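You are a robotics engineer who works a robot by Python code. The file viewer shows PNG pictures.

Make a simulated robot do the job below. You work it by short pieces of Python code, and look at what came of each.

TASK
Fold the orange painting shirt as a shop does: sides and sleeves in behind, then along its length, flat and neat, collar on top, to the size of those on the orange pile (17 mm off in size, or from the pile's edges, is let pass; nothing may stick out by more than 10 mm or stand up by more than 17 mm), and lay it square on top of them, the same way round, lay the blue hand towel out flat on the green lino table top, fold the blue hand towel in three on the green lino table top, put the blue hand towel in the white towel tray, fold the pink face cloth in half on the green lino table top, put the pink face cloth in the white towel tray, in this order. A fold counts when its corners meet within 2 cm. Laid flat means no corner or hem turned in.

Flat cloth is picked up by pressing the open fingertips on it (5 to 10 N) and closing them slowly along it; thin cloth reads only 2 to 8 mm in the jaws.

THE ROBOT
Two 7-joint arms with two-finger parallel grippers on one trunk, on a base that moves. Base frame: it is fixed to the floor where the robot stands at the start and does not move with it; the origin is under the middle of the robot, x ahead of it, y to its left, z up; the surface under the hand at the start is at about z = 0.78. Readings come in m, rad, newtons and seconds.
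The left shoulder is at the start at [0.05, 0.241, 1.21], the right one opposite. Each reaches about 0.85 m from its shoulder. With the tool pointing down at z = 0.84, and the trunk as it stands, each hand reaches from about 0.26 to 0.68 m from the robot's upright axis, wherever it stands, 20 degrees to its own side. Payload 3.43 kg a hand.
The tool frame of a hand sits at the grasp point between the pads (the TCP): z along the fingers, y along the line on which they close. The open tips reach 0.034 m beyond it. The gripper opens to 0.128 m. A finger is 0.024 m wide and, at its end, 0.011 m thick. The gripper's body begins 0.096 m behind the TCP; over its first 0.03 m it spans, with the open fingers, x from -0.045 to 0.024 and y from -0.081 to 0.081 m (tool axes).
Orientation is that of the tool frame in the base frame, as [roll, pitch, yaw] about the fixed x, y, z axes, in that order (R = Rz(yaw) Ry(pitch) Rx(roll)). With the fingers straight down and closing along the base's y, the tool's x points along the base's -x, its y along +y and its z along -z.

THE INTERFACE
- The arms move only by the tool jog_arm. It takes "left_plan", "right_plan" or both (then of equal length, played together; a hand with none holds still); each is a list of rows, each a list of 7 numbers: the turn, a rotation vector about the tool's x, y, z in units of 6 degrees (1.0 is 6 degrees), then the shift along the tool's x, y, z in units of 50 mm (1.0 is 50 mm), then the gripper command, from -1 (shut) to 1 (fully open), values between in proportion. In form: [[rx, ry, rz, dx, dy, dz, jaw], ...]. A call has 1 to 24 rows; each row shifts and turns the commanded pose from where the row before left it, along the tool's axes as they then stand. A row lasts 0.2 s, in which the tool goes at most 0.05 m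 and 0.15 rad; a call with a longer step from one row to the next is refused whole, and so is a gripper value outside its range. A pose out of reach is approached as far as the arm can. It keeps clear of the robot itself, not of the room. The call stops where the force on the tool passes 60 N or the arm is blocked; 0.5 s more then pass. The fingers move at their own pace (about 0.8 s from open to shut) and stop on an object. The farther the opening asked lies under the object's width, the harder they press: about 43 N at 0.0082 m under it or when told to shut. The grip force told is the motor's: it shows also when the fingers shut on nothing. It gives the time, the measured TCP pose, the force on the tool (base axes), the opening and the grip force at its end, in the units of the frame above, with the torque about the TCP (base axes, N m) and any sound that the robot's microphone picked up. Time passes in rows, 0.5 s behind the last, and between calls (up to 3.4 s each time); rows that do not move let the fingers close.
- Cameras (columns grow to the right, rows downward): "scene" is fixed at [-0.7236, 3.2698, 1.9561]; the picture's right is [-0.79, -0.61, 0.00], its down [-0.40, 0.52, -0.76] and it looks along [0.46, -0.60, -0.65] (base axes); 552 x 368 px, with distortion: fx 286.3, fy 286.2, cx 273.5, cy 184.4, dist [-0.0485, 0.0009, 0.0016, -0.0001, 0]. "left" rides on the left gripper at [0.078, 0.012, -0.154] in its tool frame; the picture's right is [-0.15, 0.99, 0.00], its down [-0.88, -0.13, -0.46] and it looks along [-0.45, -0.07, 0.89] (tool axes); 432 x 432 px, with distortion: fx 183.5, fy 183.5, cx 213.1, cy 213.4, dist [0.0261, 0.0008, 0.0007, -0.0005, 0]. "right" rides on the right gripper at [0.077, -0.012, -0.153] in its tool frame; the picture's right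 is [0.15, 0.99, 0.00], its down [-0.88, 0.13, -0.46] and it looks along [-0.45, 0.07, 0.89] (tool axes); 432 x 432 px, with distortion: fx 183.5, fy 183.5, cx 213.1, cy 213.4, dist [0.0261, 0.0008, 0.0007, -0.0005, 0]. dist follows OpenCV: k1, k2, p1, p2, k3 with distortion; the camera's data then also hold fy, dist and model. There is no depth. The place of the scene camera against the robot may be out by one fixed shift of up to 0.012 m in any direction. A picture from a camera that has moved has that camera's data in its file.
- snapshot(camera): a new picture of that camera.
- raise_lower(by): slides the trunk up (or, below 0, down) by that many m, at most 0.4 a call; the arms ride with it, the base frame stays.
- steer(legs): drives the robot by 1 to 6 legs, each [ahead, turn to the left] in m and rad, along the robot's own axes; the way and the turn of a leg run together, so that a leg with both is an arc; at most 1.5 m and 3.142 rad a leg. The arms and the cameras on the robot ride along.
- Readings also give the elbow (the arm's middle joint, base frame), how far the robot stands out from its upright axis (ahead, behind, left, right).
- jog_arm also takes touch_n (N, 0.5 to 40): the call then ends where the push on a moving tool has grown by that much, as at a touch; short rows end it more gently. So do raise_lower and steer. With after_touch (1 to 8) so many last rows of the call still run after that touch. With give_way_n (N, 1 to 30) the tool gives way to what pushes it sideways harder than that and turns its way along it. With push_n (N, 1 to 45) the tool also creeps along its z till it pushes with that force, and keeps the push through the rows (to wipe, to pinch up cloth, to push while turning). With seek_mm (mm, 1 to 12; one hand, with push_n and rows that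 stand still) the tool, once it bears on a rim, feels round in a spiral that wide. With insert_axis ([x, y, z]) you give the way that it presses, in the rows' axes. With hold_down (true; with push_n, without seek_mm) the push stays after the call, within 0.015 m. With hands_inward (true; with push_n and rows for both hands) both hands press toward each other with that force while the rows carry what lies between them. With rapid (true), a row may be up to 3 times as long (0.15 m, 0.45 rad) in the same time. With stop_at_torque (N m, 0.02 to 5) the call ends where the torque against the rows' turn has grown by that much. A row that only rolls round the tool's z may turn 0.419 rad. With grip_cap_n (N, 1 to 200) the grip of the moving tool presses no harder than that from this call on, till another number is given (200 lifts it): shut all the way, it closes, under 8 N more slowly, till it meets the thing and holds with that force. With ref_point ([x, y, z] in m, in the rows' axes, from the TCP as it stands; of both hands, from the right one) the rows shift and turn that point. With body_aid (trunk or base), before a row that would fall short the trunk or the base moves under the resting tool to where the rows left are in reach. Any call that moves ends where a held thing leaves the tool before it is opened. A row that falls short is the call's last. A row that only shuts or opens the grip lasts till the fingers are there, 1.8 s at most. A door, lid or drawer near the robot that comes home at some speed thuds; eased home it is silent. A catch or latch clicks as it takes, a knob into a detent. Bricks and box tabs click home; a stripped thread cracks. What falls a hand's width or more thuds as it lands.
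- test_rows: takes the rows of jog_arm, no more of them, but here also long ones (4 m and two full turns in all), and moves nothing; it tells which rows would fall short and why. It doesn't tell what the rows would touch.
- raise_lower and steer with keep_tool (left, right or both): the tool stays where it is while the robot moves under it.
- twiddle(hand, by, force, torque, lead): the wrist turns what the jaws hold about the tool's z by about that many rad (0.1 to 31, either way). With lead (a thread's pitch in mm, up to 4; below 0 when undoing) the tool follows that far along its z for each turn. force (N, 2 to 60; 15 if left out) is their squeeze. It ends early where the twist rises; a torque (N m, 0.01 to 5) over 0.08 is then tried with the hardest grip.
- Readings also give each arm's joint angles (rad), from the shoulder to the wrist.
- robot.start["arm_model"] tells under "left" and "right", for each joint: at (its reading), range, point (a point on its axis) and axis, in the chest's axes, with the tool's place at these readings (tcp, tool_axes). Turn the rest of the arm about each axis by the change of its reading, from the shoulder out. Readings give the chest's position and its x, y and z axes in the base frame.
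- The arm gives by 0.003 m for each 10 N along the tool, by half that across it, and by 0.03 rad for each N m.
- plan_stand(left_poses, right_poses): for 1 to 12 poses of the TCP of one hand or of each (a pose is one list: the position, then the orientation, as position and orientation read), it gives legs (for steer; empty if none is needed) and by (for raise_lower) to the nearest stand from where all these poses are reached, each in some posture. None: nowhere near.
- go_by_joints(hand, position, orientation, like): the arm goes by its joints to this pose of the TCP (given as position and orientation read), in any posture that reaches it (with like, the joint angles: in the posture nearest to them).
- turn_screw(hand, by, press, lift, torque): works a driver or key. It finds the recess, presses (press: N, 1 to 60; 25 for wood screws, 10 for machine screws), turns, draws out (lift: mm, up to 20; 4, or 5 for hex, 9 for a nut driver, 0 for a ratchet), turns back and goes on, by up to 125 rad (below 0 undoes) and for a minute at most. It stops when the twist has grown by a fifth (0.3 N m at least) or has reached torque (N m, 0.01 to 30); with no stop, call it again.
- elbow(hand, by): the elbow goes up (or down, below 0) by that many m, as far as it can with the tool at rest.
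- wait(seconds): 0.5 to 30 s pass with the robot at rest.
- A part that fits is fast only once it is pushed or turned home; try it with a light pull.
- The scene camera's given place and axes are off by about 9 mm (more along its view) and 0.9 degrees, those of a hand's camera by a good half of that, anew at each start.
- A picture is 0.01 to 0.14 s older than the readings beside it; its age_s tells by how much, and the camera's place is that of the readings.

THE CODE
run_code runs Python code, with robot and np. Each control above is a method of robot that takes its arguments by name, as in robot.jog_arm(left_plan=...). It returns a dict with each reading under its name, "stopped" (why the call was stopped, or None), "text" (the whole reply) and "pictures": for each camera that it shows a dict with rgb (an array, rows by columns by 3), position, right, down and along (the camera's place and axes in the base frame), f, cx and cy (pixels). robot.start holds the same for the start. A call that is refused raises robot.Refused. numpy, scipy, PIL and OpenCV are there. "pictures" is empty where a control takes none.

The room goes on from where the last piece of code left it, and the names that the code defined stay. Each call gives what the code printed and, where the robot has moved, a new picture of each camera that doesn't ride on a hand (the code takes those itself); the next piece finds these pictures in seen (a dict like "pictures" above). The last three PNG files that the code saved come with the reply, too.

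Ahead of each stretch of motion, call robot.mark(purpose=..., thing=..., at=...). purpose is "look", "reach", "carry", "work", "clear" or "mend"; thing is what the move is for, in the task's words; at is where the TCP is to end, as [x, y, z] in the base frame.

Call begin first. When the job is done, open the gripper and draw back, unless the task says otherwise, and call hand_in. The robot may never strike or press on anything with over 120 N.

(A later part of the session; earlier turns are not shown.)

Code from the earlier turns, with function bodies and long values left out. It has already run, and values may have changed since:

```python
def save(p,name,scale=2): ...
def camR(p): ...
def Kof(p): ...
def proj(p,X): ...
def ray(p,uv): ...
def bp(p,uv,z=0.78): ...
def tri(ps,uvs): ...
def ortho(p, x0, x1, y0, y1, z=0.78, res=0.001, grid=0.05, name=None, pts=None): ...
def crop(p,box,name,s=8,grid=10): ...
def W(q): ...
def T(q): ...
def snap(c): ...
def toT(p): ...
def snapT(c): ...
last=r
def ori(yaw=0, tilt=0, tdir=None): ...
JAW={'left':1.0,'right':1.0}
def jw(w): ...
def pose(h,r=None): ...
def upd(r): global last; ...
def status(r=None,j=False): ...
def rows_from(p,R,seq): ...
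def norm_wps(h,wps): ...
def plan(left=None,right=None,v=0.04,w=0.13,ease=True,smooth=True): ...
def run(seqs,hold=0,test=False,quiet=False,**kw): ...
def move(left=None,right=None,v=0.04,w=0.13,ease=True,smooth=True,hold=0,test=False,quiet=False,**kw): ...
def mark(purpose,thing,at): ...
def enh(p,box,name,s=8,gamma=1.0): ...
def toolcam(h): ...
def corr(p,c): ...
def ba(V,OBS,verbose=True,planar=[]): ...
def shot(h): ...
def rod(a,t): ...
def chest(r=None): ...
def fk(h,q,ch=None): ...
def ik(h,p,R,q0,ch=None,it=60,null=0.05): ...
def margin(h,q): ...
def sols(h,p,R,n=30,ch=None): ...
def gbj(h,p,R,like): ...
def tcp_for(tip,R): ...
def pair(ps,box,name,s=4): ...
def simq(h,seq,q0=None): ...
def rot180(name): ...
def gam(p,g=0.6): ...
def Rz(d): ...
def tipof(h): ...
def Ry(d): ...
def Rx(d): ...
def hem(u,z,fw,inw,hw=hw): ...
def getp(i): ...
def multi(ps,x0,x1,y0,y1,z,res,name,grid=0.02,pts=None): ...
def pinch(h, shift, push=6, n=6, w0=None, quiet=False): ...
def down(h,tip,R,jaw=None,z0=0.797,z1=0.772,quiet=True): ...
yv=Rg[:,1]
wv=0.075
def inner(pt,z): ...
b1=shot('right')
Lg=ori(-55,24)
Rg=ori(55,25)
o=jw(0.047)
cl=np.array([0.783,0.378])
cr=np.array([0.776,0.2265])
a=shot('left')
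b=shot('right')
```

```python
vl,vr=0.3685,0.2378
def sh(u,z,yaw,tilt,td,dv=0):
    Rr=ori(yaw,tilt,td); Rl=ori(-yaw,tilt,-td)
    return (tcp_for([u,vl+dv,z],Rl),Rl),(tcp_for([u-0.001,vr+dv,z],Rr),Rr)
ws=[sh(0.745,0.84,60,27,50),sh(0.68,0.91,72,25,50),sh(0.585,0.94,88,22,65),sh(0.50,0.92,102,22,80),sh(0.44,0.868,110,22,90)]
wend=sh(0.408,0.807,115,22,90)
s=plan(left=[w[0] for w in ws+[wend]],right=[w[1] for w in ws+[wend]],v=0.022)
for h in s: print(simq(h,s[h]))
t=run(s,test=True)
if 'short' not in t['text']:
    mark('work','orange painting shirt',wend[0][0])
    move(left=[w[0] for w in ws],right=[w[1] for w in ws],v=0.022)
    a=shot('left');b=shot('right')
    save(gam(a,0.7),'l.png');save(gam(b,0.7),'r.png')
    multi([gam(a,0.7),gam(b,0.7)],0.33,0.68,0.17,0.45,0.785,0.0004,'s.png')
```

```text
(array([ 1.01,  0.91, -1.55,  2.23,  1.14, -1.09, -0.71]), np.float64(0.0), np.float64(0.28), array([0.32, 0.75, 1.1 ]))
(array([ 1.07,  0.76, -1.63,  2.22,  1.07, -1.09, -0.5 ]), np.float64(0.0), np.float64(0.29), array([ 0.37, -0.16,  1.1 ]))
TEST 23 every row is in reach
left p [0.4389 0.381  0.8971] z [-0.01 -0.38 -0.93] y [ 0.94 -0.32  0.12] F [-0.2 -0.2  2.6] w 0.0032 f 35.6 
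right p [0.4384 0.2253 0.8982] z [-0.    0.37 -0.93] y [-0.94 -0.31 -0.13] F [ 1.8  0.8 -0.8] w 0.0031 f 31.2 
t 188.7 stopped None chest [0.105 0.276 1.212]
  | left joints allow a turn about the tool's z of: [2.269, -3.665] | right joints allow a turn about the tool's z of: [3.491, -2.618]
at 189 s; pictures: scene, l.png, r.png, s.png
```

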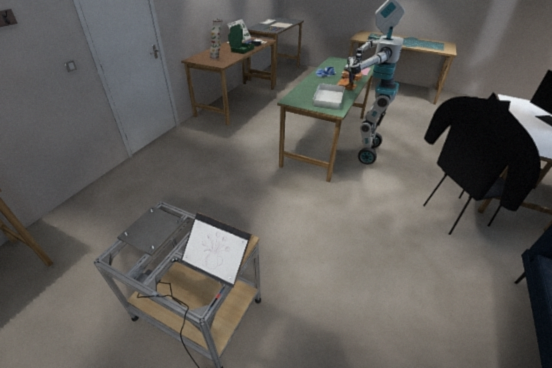

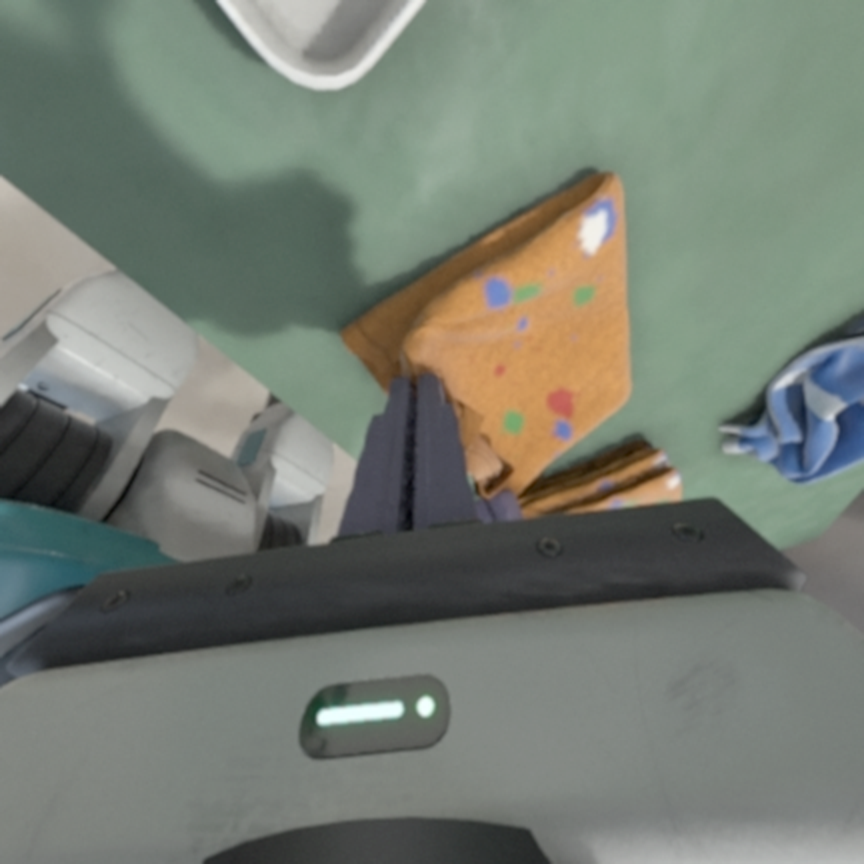

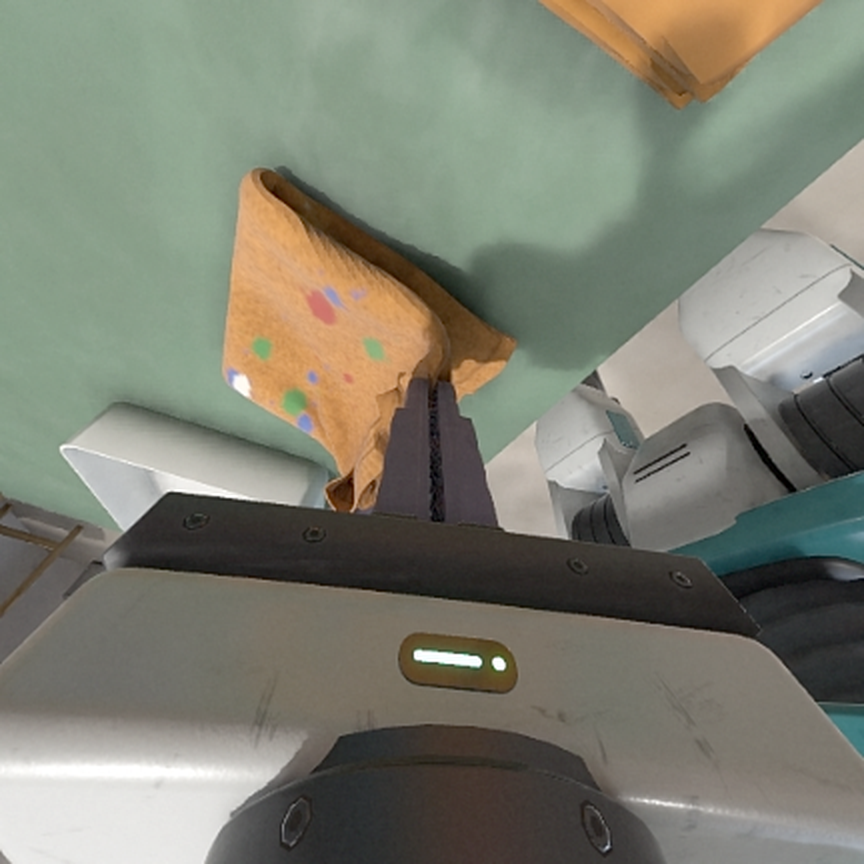

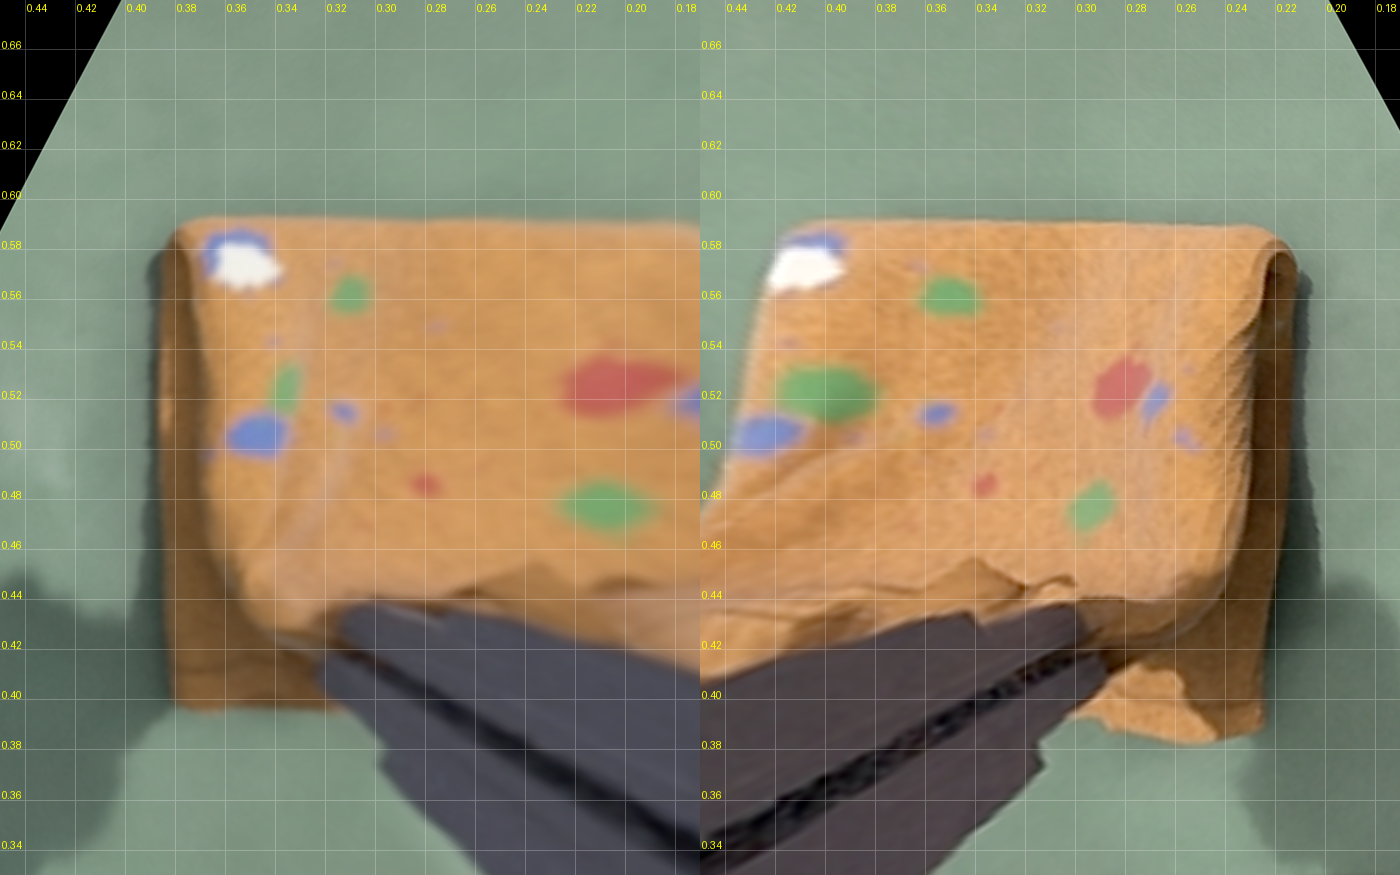

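```python
wend=sh(0.408,0.807,115,22,90)
(pl_,Rl),(pr_,Rr)=wend
dl=-Rl[:,1]*[1,1,0]; dr=Rr[:,1]*[1,1,0]; o=jw(0.028)
L2=ori(-98,12,-90); R2=ori(98,12,90)
Lw=[(pl_+0.036*dl+[0,0,0.001],Rl),(pl_+0.042*dl+[0,0,0.03],Rl),(tcp_for([0.41,0.385,0.87],L2),L2,jw(0.07))]
Rw_=[(pr_+0.036*dr+[0,0,0.001],Rr),(pr_+0.042*dr+[0,0,0.03],Rr),(tcp_for([0.41,0.22,0.87],R2),R2,jw(0.07))]
t=move(left=[wend[0]]+Lw,right=[wend[1]]+Rw_,v=0.02,test=True)
if 'short' not in t['text']:
    move(left=[wend[0]],right=[wend[1]],v=0.015,quiet=True)
    a1=shot('left');b1=shot('right')
    mark('clear','orange painting shirt',Lw[-1][0])
    move(left=[(pl_+0.012*dl+[0,0,0.002],Rl,o)],right=[(pr_+0.012*dr+[0,0,0.002],Rr,o)],v=0.005,ease=False,quiet=True)
    move(left=Lw,right=Rw_,v=0.02)
    a=shot('left');b=shot('right')
    save(gam(a,0.7),'l.png');save(gam(b,0.7),'r.png')
    multi([gam(a,0.7),gam(b,0.7)],0.32,0.64,0.17,0.45,0.795,0.0004,'s.png')
```

```text
TEST 11 every row is in reach
left p [0.4097 0.3919 0.9027] z [-0.   -0.21 -0.98] y [ 0.99 -0.14  0.03] F [ 0.9 -1.3  1.3] w 0.0696 f 0.0 
right p [0.41   0.2126 0.9031] z [-0.    0.21 -0.98] y [-0.99 -0.14 -0.03] F [ 0.4  0.3 -1.2] w 0.0699 f 0.0 
t 193.8 stopped None chest [0.105 0.276 1.211]
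  | left joints allow a turn about the tool's z of: [2.793, -3.316] | right joints allow a turn about the tool's z of: [3.316, -2.967]
at 194 s; pictures: scene, l.png, r.png, s.png
```

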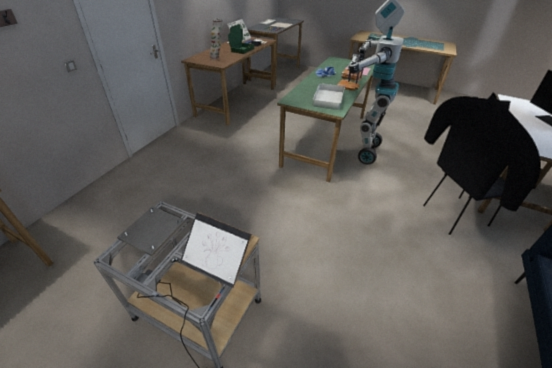

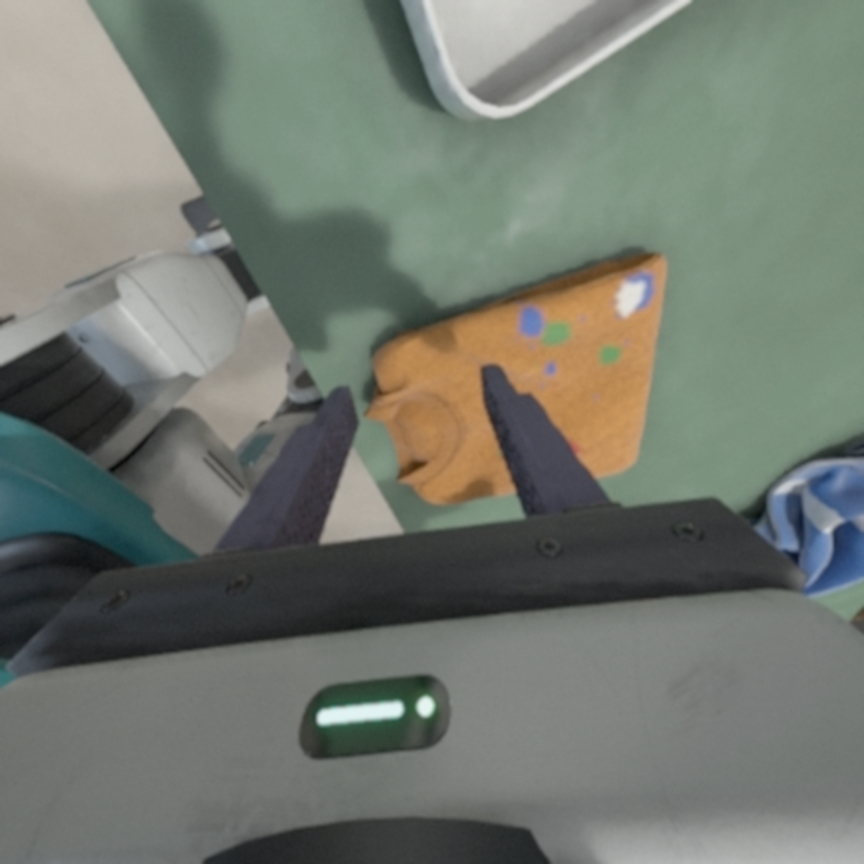

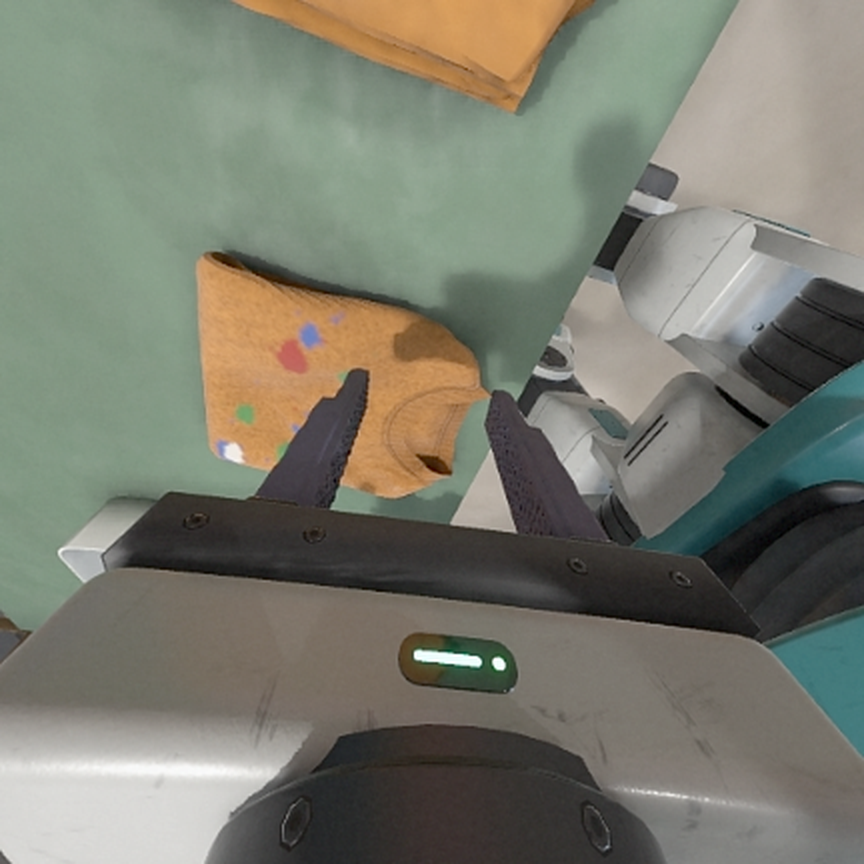

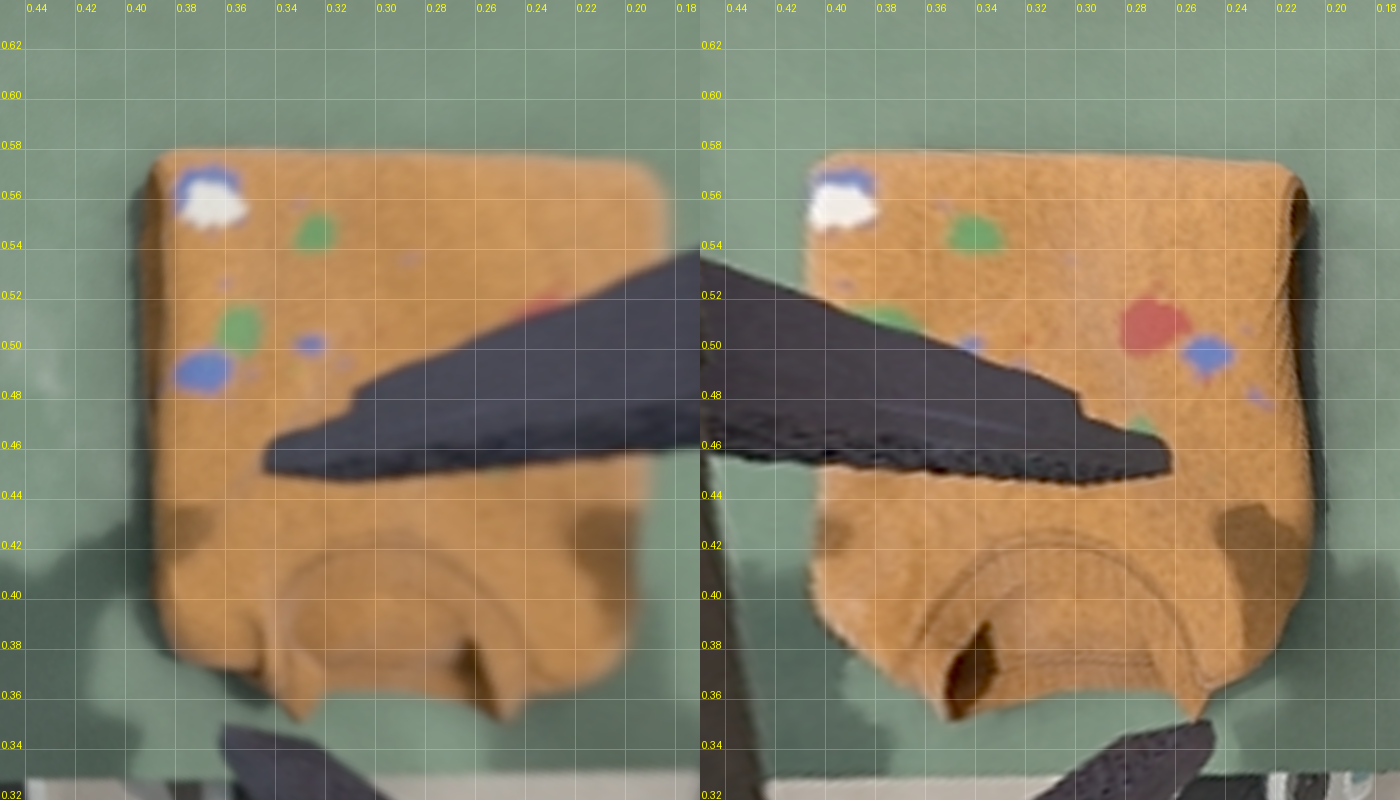

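```python
aP,bP=a,b
Lg=Ry(-6)@ori(-90,9); Rg=Ry(-6)@ori(90,9); o=jw(0.067)
cl=np.array([0.3915,0.366]); cr=np.array([0.3905,0.238])
s=plan(left=[(tcp_for([*cl,0.83],Lg),Lg,o),(tcp_for([*cl,0.785],Lg),Lg)],right=[(tcp_for([*cr,0.83],Rg),Rg,o),(tcp_for([*cr,0.785],Rg),Rg)],v=0.018)
for h in s: print(simq(h,s[h]))
t=run(s,test=True)
def pk(u,v,z,fw,inw,rot=0,hs=0.064):
    Q=Rz(rot); Ls=Q@Ry(-fw)@ori(-90,inw); Rs=Q@Ry(-fw)@ori(90,inw); c=np.array([u,v,z])
    return (tcp_for(c+Q@[0,hs,0],Ls),Ls),(tcp_for(c-Q@[0,hs,0],Rs),Rs)
ws=[pk(0.45,0.302,0.87,15,10),pk(0.54,0.29,0.99,25,10),pk(0.60,0.14,1.03,25,12,1),pk(0.61,0.002,1.02,25,14,2.5),pk(0.57,0.0,0.96,22,14,2.5),pk(0.50,-0.003,0.89,18,14,2.5),pk(0.467,-0.005,0.855,15,14,2.5)]
s=plan(left=[w[0] for w in ws],right=[w[1] for w in ws],v=0.025)
for h in s: print(simq(h,s[h]))
t=run(s,test=True)
```

```text
(array([ 1.03,  0.7 , -1.68,  2.29,  0.84, -1.36,  0.04]), np.float64(0.0), np.float64(0.14), array([0.36, 0.71, 1.08]))
(array([ 1.13,  0.53, -1.78,  2.23,  0.86, -1.35,  0.24]), np.float64(0.0), np.float64(0.2), array([ 0.41, -0.1 ,  1.09]))
TEST 7 every row is in reach
(array([ 1.34, -0.29, -1.72,  1.48,  1.04, -1.3 ,  0.27]), np.float64(0.0), np.float64(0.11), array([0.44, 0.42, 1.14]))
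(array([ 1.17,  1.66, -1.57,  2.18,  1.47, -0.88, -1.12]), np.float64(0.0), np.float64(0.21), array([ 0.16, -0.27,  1.21]))
TEST 30 every row is in reach
at 194 s; pictures: scene
```

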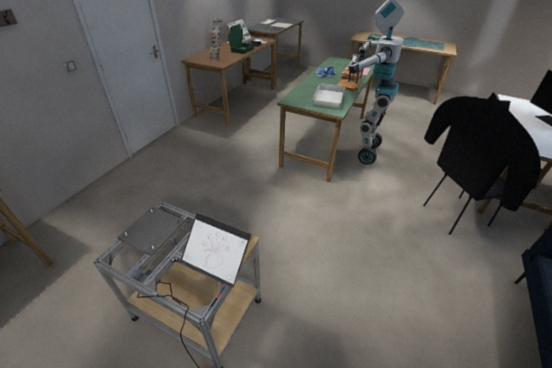

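```python
mark('reach','orange painting shirt',tcp_for([*cr,0.786],Rg))
move(left=[(tcp_for([*cl,0.83],Lg),Lg,o),(tcp_for([*cl,0.80],Lg),Lg)],right=[(tcp_for([*cr,0.83],Rg),Rg,o),(tcp_for([*cr,0.80],Rg),Rg)],v=0.018,quiet=True)
pics=[]
for h,c,Rr,sg in [('right',cr,Rg,-1),('left',cl,Lg,1)]:
    move(**{h:[(tcp_for([*c,0.776],Rr),Rr)]},v=0.003,ease=False,touch_n=5,quiet=True); print(h,tipof(h))
    pics.append(gam(shot(h),0.7))
pair(pics,(120,110,310,260),'l.png',4)
status()
```

```text
right [0.39100685 0.23804979 0.78690169]
left [0.3915128  0.36621833 0.78690548]
left p [0.3879 0.3715 0.8203] z [ 0.11 -0.16 -0.98] y [0.99 0.   0.11] F [-0.   1.6  1.3] w 0.0666 f 0.4 
right p [0.3873 0.2326 0.8208] z [ 0.1   0.16 -0.98] y [-0.99 -0.   -0.1 ] F [-0.   2.7  0.6] w 0.067 f 0.0 
t 199.4 stopped stopped in row 7 (left hand): the force on the tool changed by as much as was asked; the commanded pose now lies on the row's line, as far along as the tool got chest [0.105 0.276 1.211]
  | left joints allow a turn about the tool's z of: [3.665, -4.014] | stopped in row 7 (left hand): the force on the tool changed by as much as was asked; the commanded pose now lies on the row's line, as far along as the tool got
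at 199 s; pictures: scene, l.png
```

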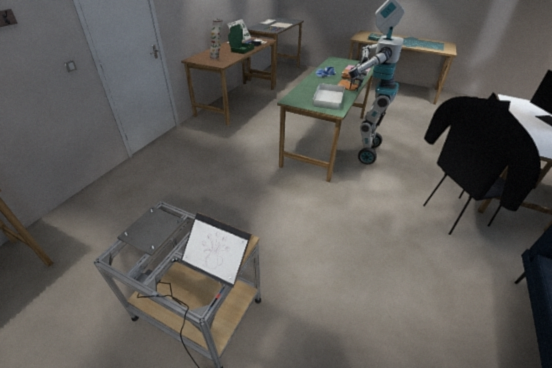

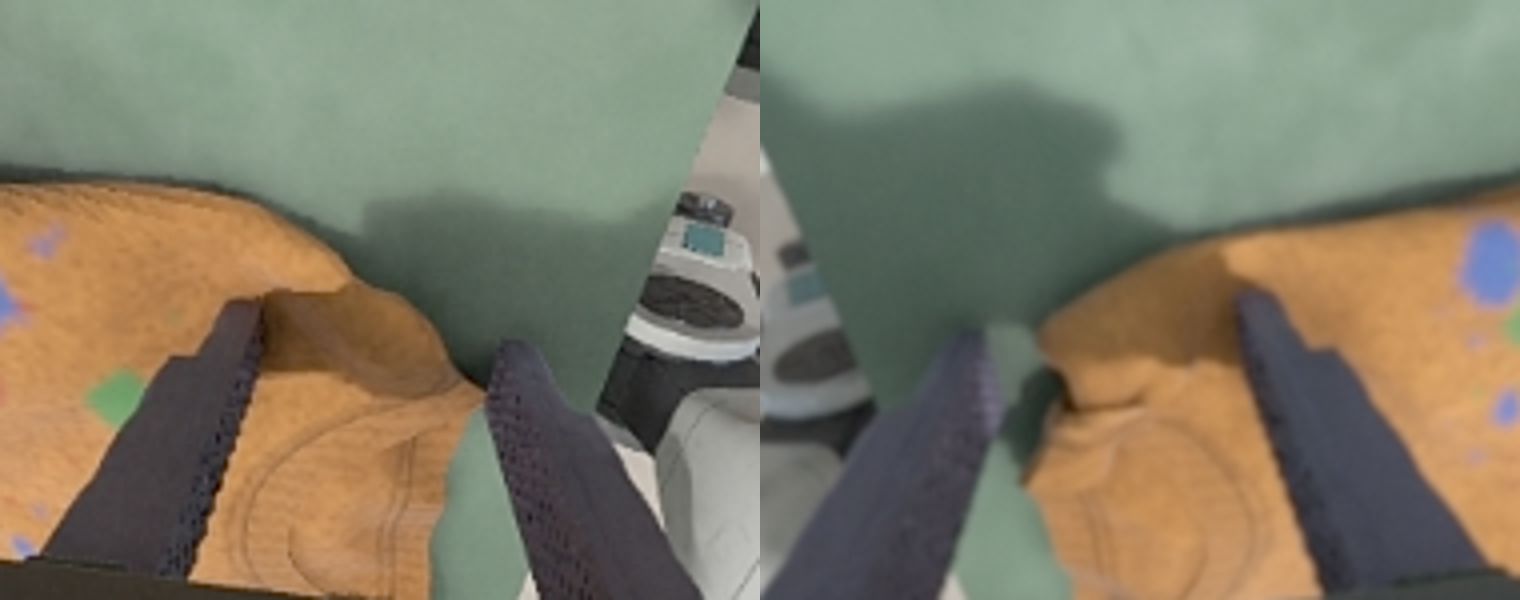

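```python
def pinch2(shifts,push=6,n=8):
    plans={}
    for h,shift in shifts.items():
        p,R=pose(h); w0=last[h+'_gripper_width']; d=R.T@np.asarray(shift,float)/n/0.05
        rows=[[0,0,0,0,0,0,JAW[h]]]*2
        for i in range(n):
            w=w0*(1-(i+1)/n); rows=rows+[[0,0,0,float(d[0]),float(d[1]),float(d[2]),jw(w) if i<n-1 else -1]]
        plans[h+'_plan']=rows+[[0,0,0,0,0,0,-1]]*2; JAW[h]=-1
    r=upd(robot.jog_arm(**plans,push_n=push)); status(r); return r
mark('work','orange painting shirt',pose('right')[0]+[0.028,0,0])
pinch2({'left':[0.028,0,0],'right':[0.028,0,0]},push=5,n=10)
print(tipof('left'),tipof('right'))
a=shot('left');b=shot('right')
pair([gam(b,0.7),gam(a,0.7)],(90,100,340,260),'l.png',3)
multi([gam(a,0.7),gam(b,0.7)],0.32,0.64,0.17,0.45,0.795,0.0004,'s.png')
```

```text
left p [0.4153 0.3708 0.8218] z [ 0.11 -0.16 -0.98] y [0.99 0.   0.11] F [-2.7  1.6  2.7] w 0.0085 f 12.9 
right p [0.4148 0.2341 0.8222] z [ 0.11  0.16 -0.98] y [-0.99 -0.   -0.11] F [-1.5  1.3  5.3] w 0.0081 f 12.5 
t 202.7 stopped None chest [0.104 0.276 1.211]
  | left joints allow a turn about the tool's z of: [3.665, -4.014] | right joints allow a turn about the tool's z of: [3.84, -3.84]
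[0.41888699 0.36551386 0.78840548] [0.41838964 0.23965293 0.78885745]
at 203 s; pictures: scene, l.png, s.png
```

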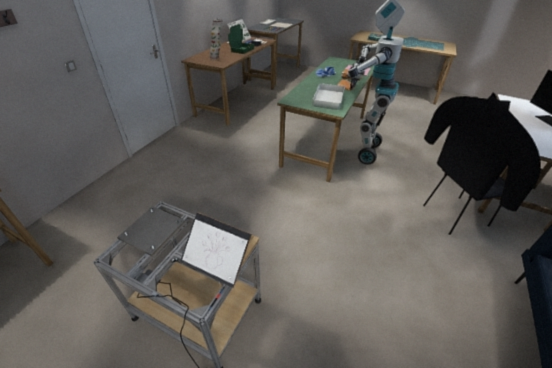

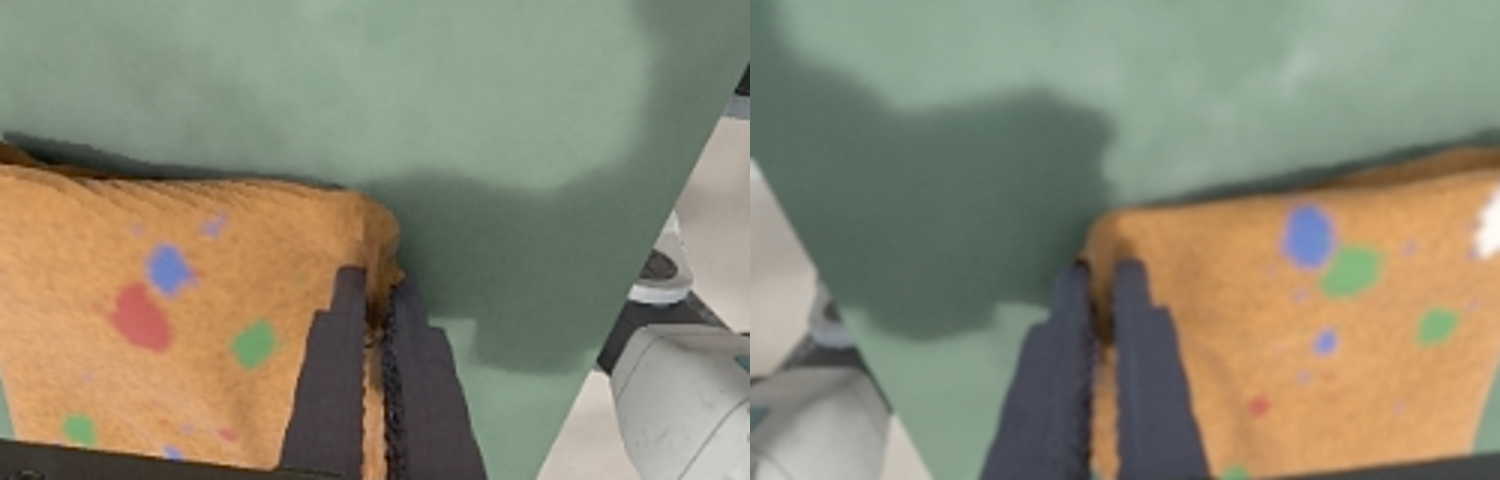

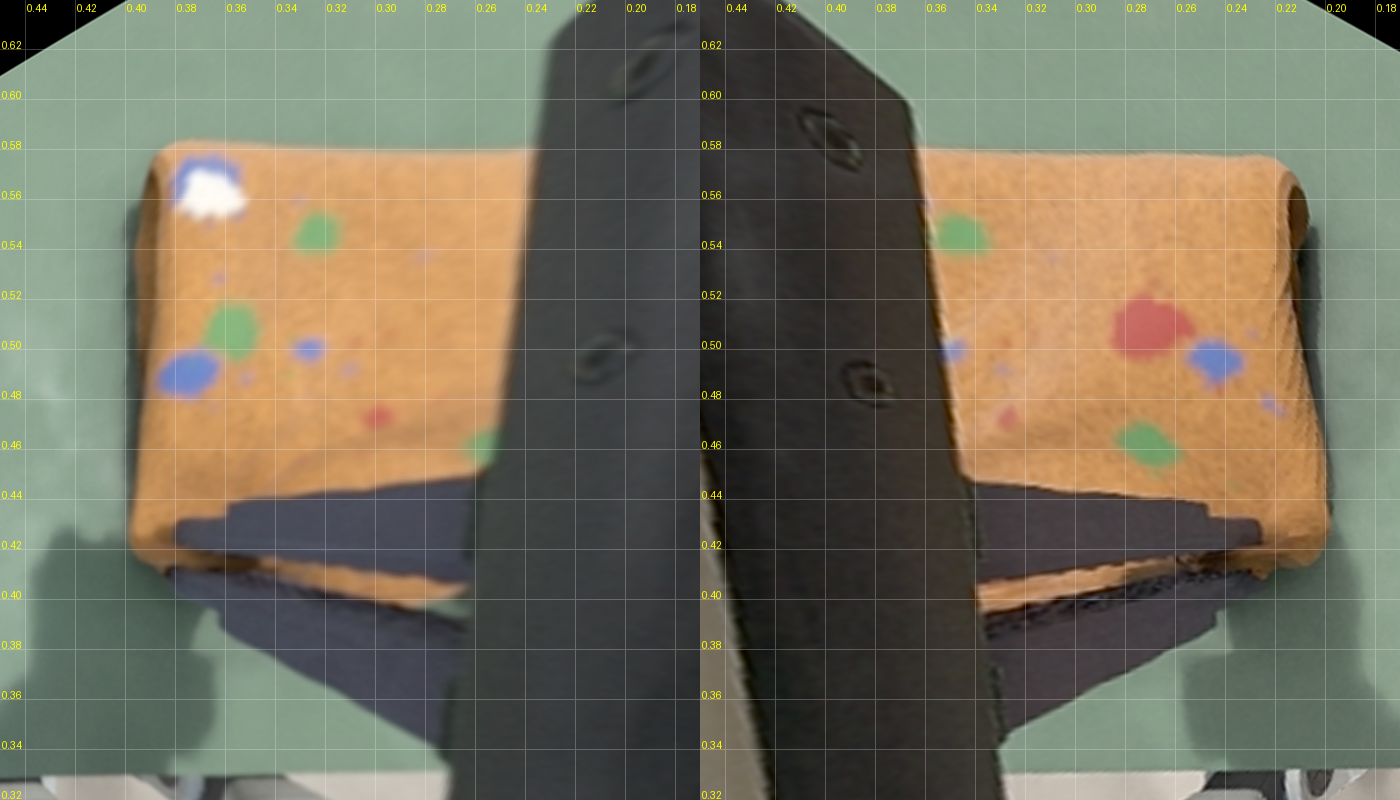

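```python
hs=0.063
ws=[pk(0.44,0.3026,0.85,12,10,0,hs),pk(0.52,0.30,0.96,20,10,0,hs),pk(0.56,0.24,1.025,22,11,0,hs),pk(0.585,0.11,1.035,22,12,1.5,hs),pk(0.595,0.005,1.025,22,13,2.5,hs)]
s=plan(left=[w[0] for w in ws],right=[w[1] for w in ws],v=0.025)
t=run(s,test=True)
if 'short' not in t['text']:
    mark('carry','orange painting shirt',ws[-1][1][0])
    run(s,hold=3)
    a=shot('left');b=shot('right')
    save(gam(a,0.7),'l.png');save(gam(b,0.7),'r.png'); crop(gam(snapT('scene')),(320,30,385,90),'s.png',12)
```

```text
TEST 23 every row is in reach
left p [0.5807 0.0758 1.0538] z [ 0.37 -0.21 -0.9 ] y [0.93 0.04 0.37] F [-1.2  1.8  0.4] w 0.0079 f 10.5 
right p [ 0.5865 -0.0659  1.0544] z [ 0.35  0.23 -0.91] y [-0.93 -0.04 -0.37] F [-1.   0.6 -0.6] w 0.0075 f 10.6 
t 208.5 stopped None chest [0.105 0.276 1.212]
  | left joints allow a turn about the tool's z of: [2.793, -1.047] | right joints allow a turn about the tool's z of: [4.014, -1.92]
at 209 s; pictures: scene, l.png, r.png, s.png
```

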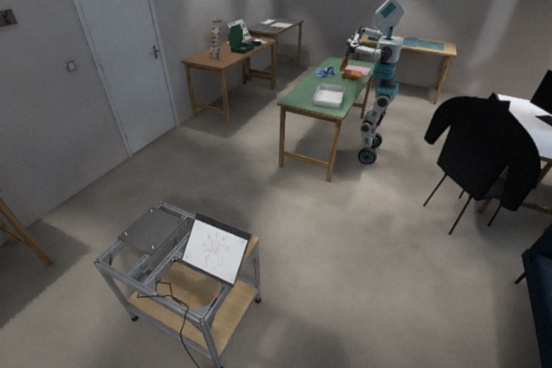

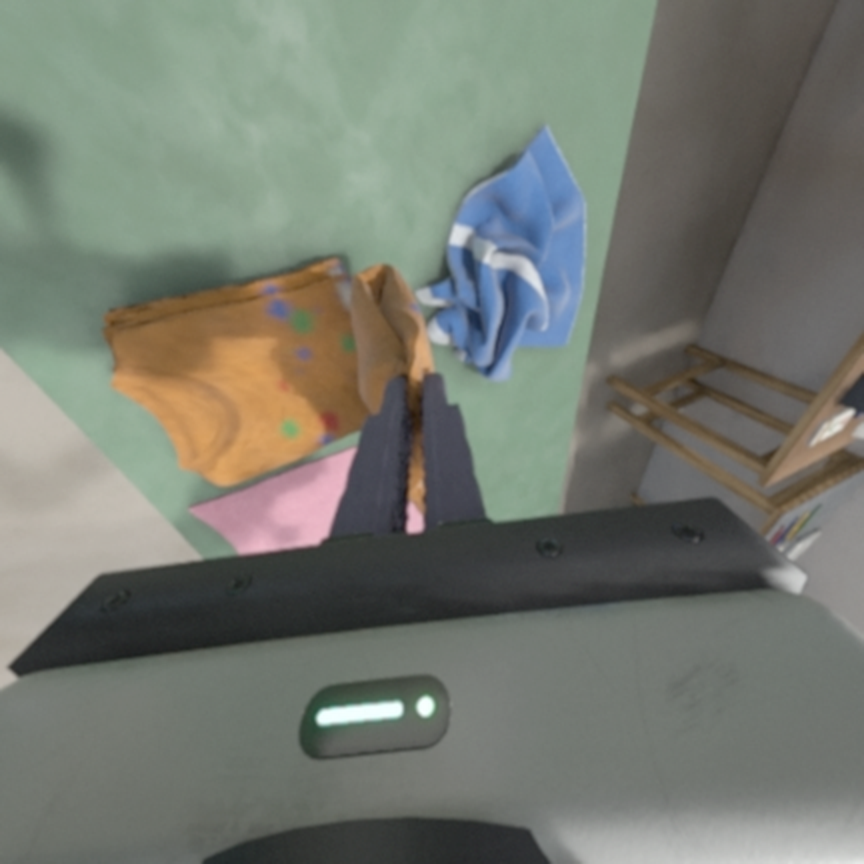

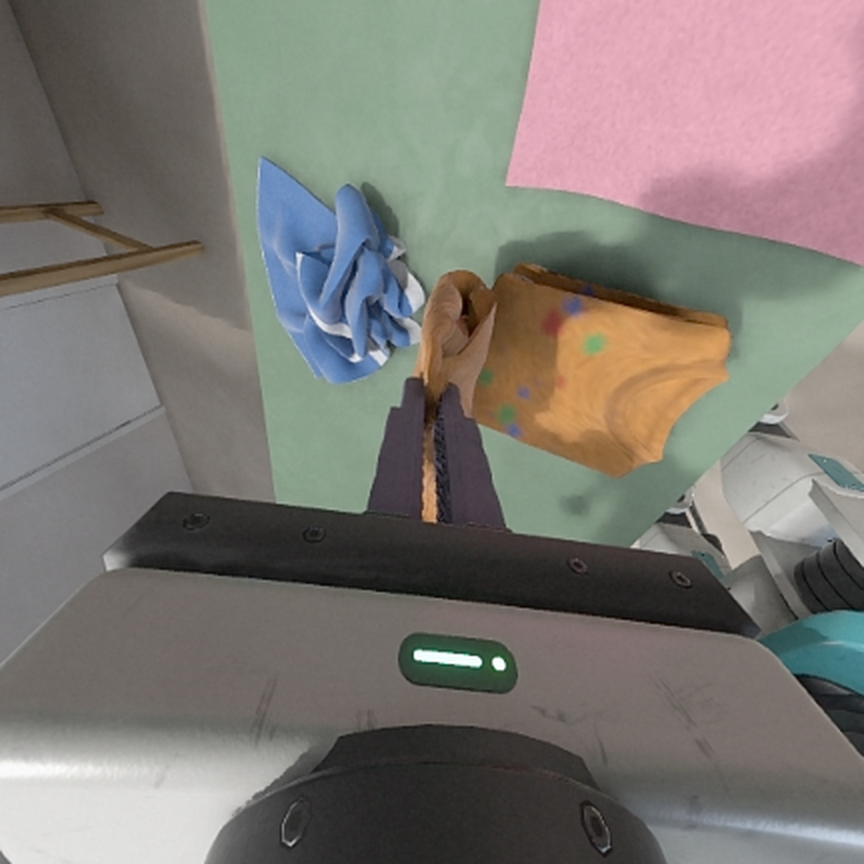

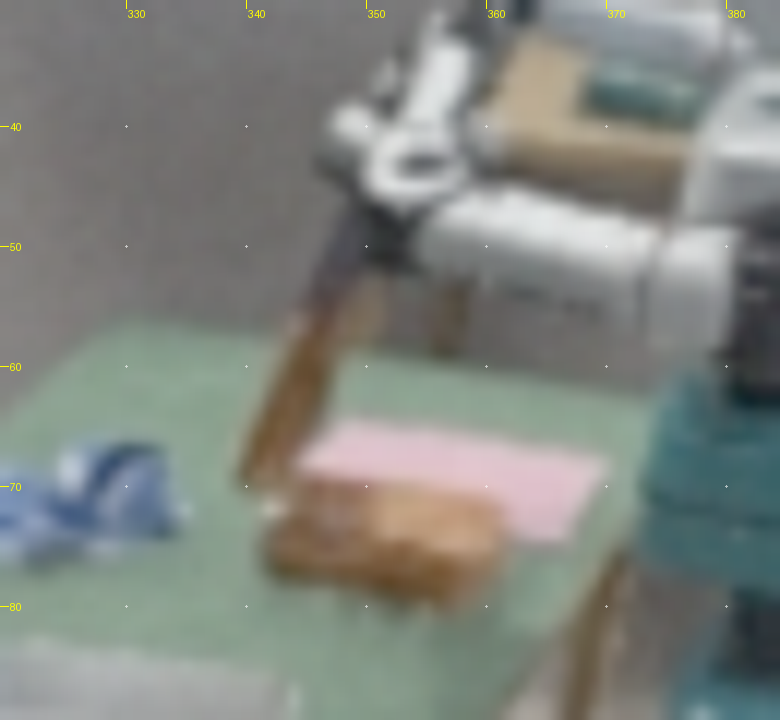

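```python
print(bp(b,[(228,137),(238,150)],0.868),bp(a,[(190,133)],0.868))
def vv(u): return 0.0005+(u-0.461)*0.044
ws=[pk(u,vv(u),z,fw,14,2.5,hs) for u,z,fw in [(0.577,0.995,24),(0.528,0.972,24),(0.489,0.933,22),(0.466,0.884,18),(0.461,0.850,15)]]
s=plan(left=[w[0] for w in ws],right=[w[1] for w in ws],v=0.018)
t=run(s,test=True)
if 'short' not in t['text']:
    mark('carry','orange painting shirt',ws[-1][1][0])
    run(s)
    a=shot('left');b=shot('right')
    save(gam(a,0.7),'l.png');save(gam(b,0.7),'r.png')
    multi([gam(a,0.7),gam(b,0.7)],0.36,0.68,-0.14,0.14,0.84,0.0004,'s.png')
```

```text
[[ 0.6431525  -0.07676501  0.868     ]
 [ 0.61948188 -0.06148918  0.868     ]] [[0.62854116 0.09311642 0.868     ]]
TEST 14 every row is in reach
left p [0.4497 0.0711 0.8845] z [ 0.27 -0.23 -0.94] y [0.96 0.05 0.26] F [-1.6  0.8  2.2] w 0.0079 f 11.0 
right p [ 0.4559 -0.0702  0.8836] z [ 0.24  0.26 -0.94] y [-0.96 -0.04 -0.26] F [-1.1  3.6  3.4] w 0.0075 f 10.6 
t 211.8 stopped None chest [0.104 0.277 1.211]
  | left joints allow a turn about the tool's z of: [1.571, -1.047] | right joints allow a turn about the tool's z of: [4.014, -1.92]
at 212 s; pictures: scene, l.png, r.png, s.png
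```

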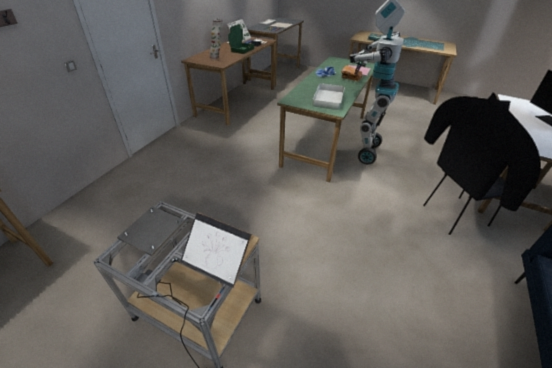

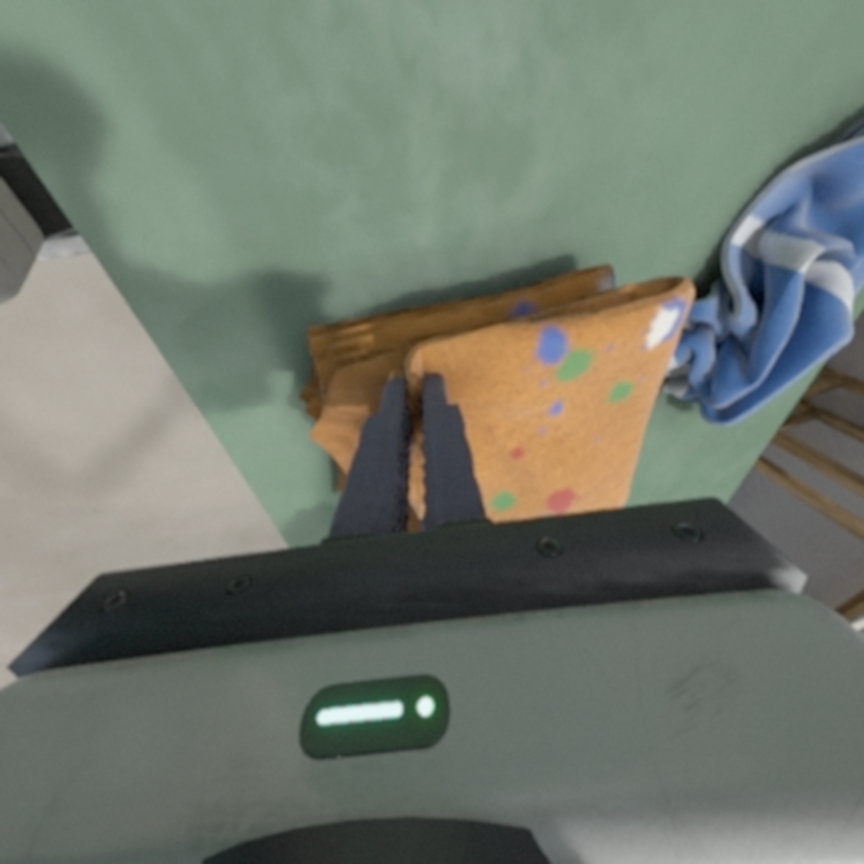

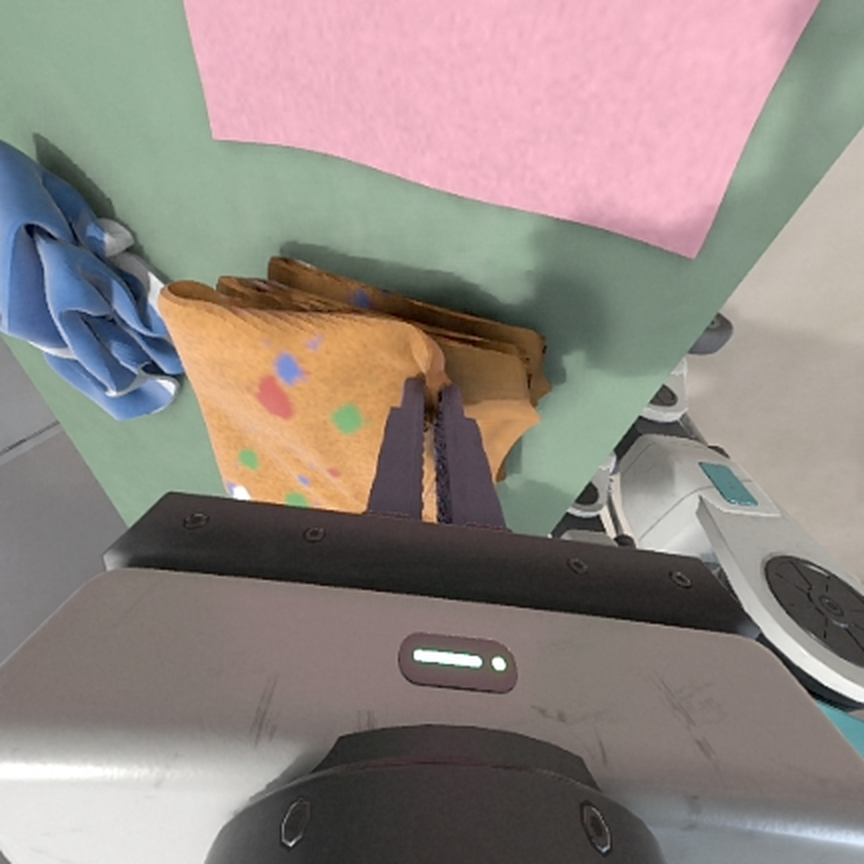

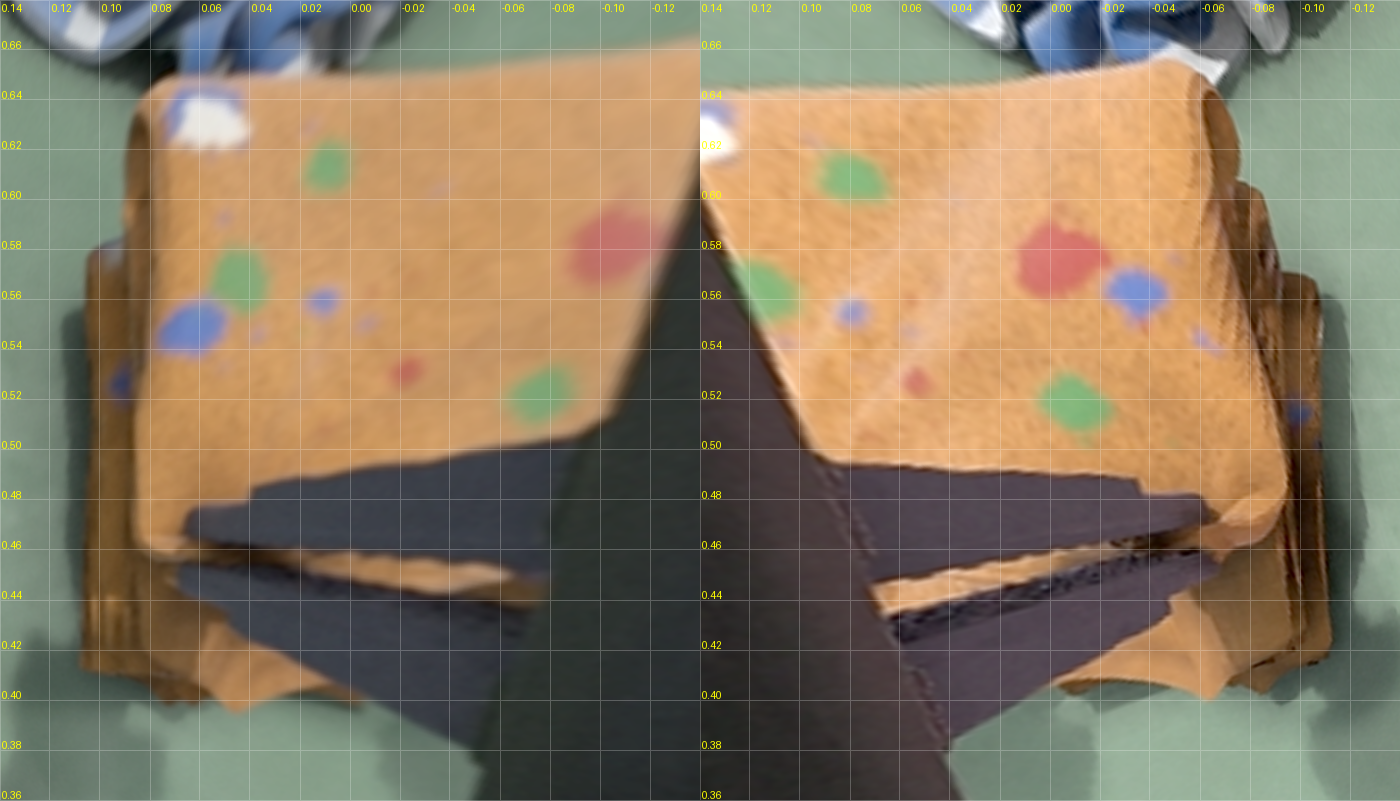

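```python
def oray(p,uv,z): return proj(p,[uv[0],uv[1],z])[0]
def tri_o(p,q,a_,b_,z): 
    X,e=tri([p,q],[oray(p,a_,z),oray(q,b_,z)]); return X.round(4),np.round(e,1)
for n,x,y in [('green',(0.613,0.008),(0.608,0.079)),('blue',(0.559,0.011),(0.555,0.079)),('red s',(0.531,-0.022),(0.526,0.053)),('green2',(0.521,-0.076),(0.518,-0.01)),('RED',(0.581,-0.104),(0.576,-0.004))]:
    print(n,tri_o(a,b,x,y,0.84))
print(a['position'],b['position'])
multi([gam(a,0.7),gam(b,0.7)],0.36,0.68,-0.14,0.14,0.858,0.0004,'s.png')
```

```text
green (array([0.5812, 0.0365, 0.8685]), array([0.2, 0.2]))
blue (array([0.5372, 0.0379, 0.8675]), array([0.1, 0.1]))
red s (array([0.5118, 0.013 , 0.8698]), array([0.3, 0.3]))
green2 (array([ 0.506 , -0.0367,  0.8666]), array([0.1, 0.1]))
RED (array([ 0.547 , -0.0428,  0.8774]), array([0.1, 0.2]))
[0.42254409 0.17977452 1.01293501] [ 0.43866312 -0.18828033  1.01852808]
at 212 s; pictures: s.png
```

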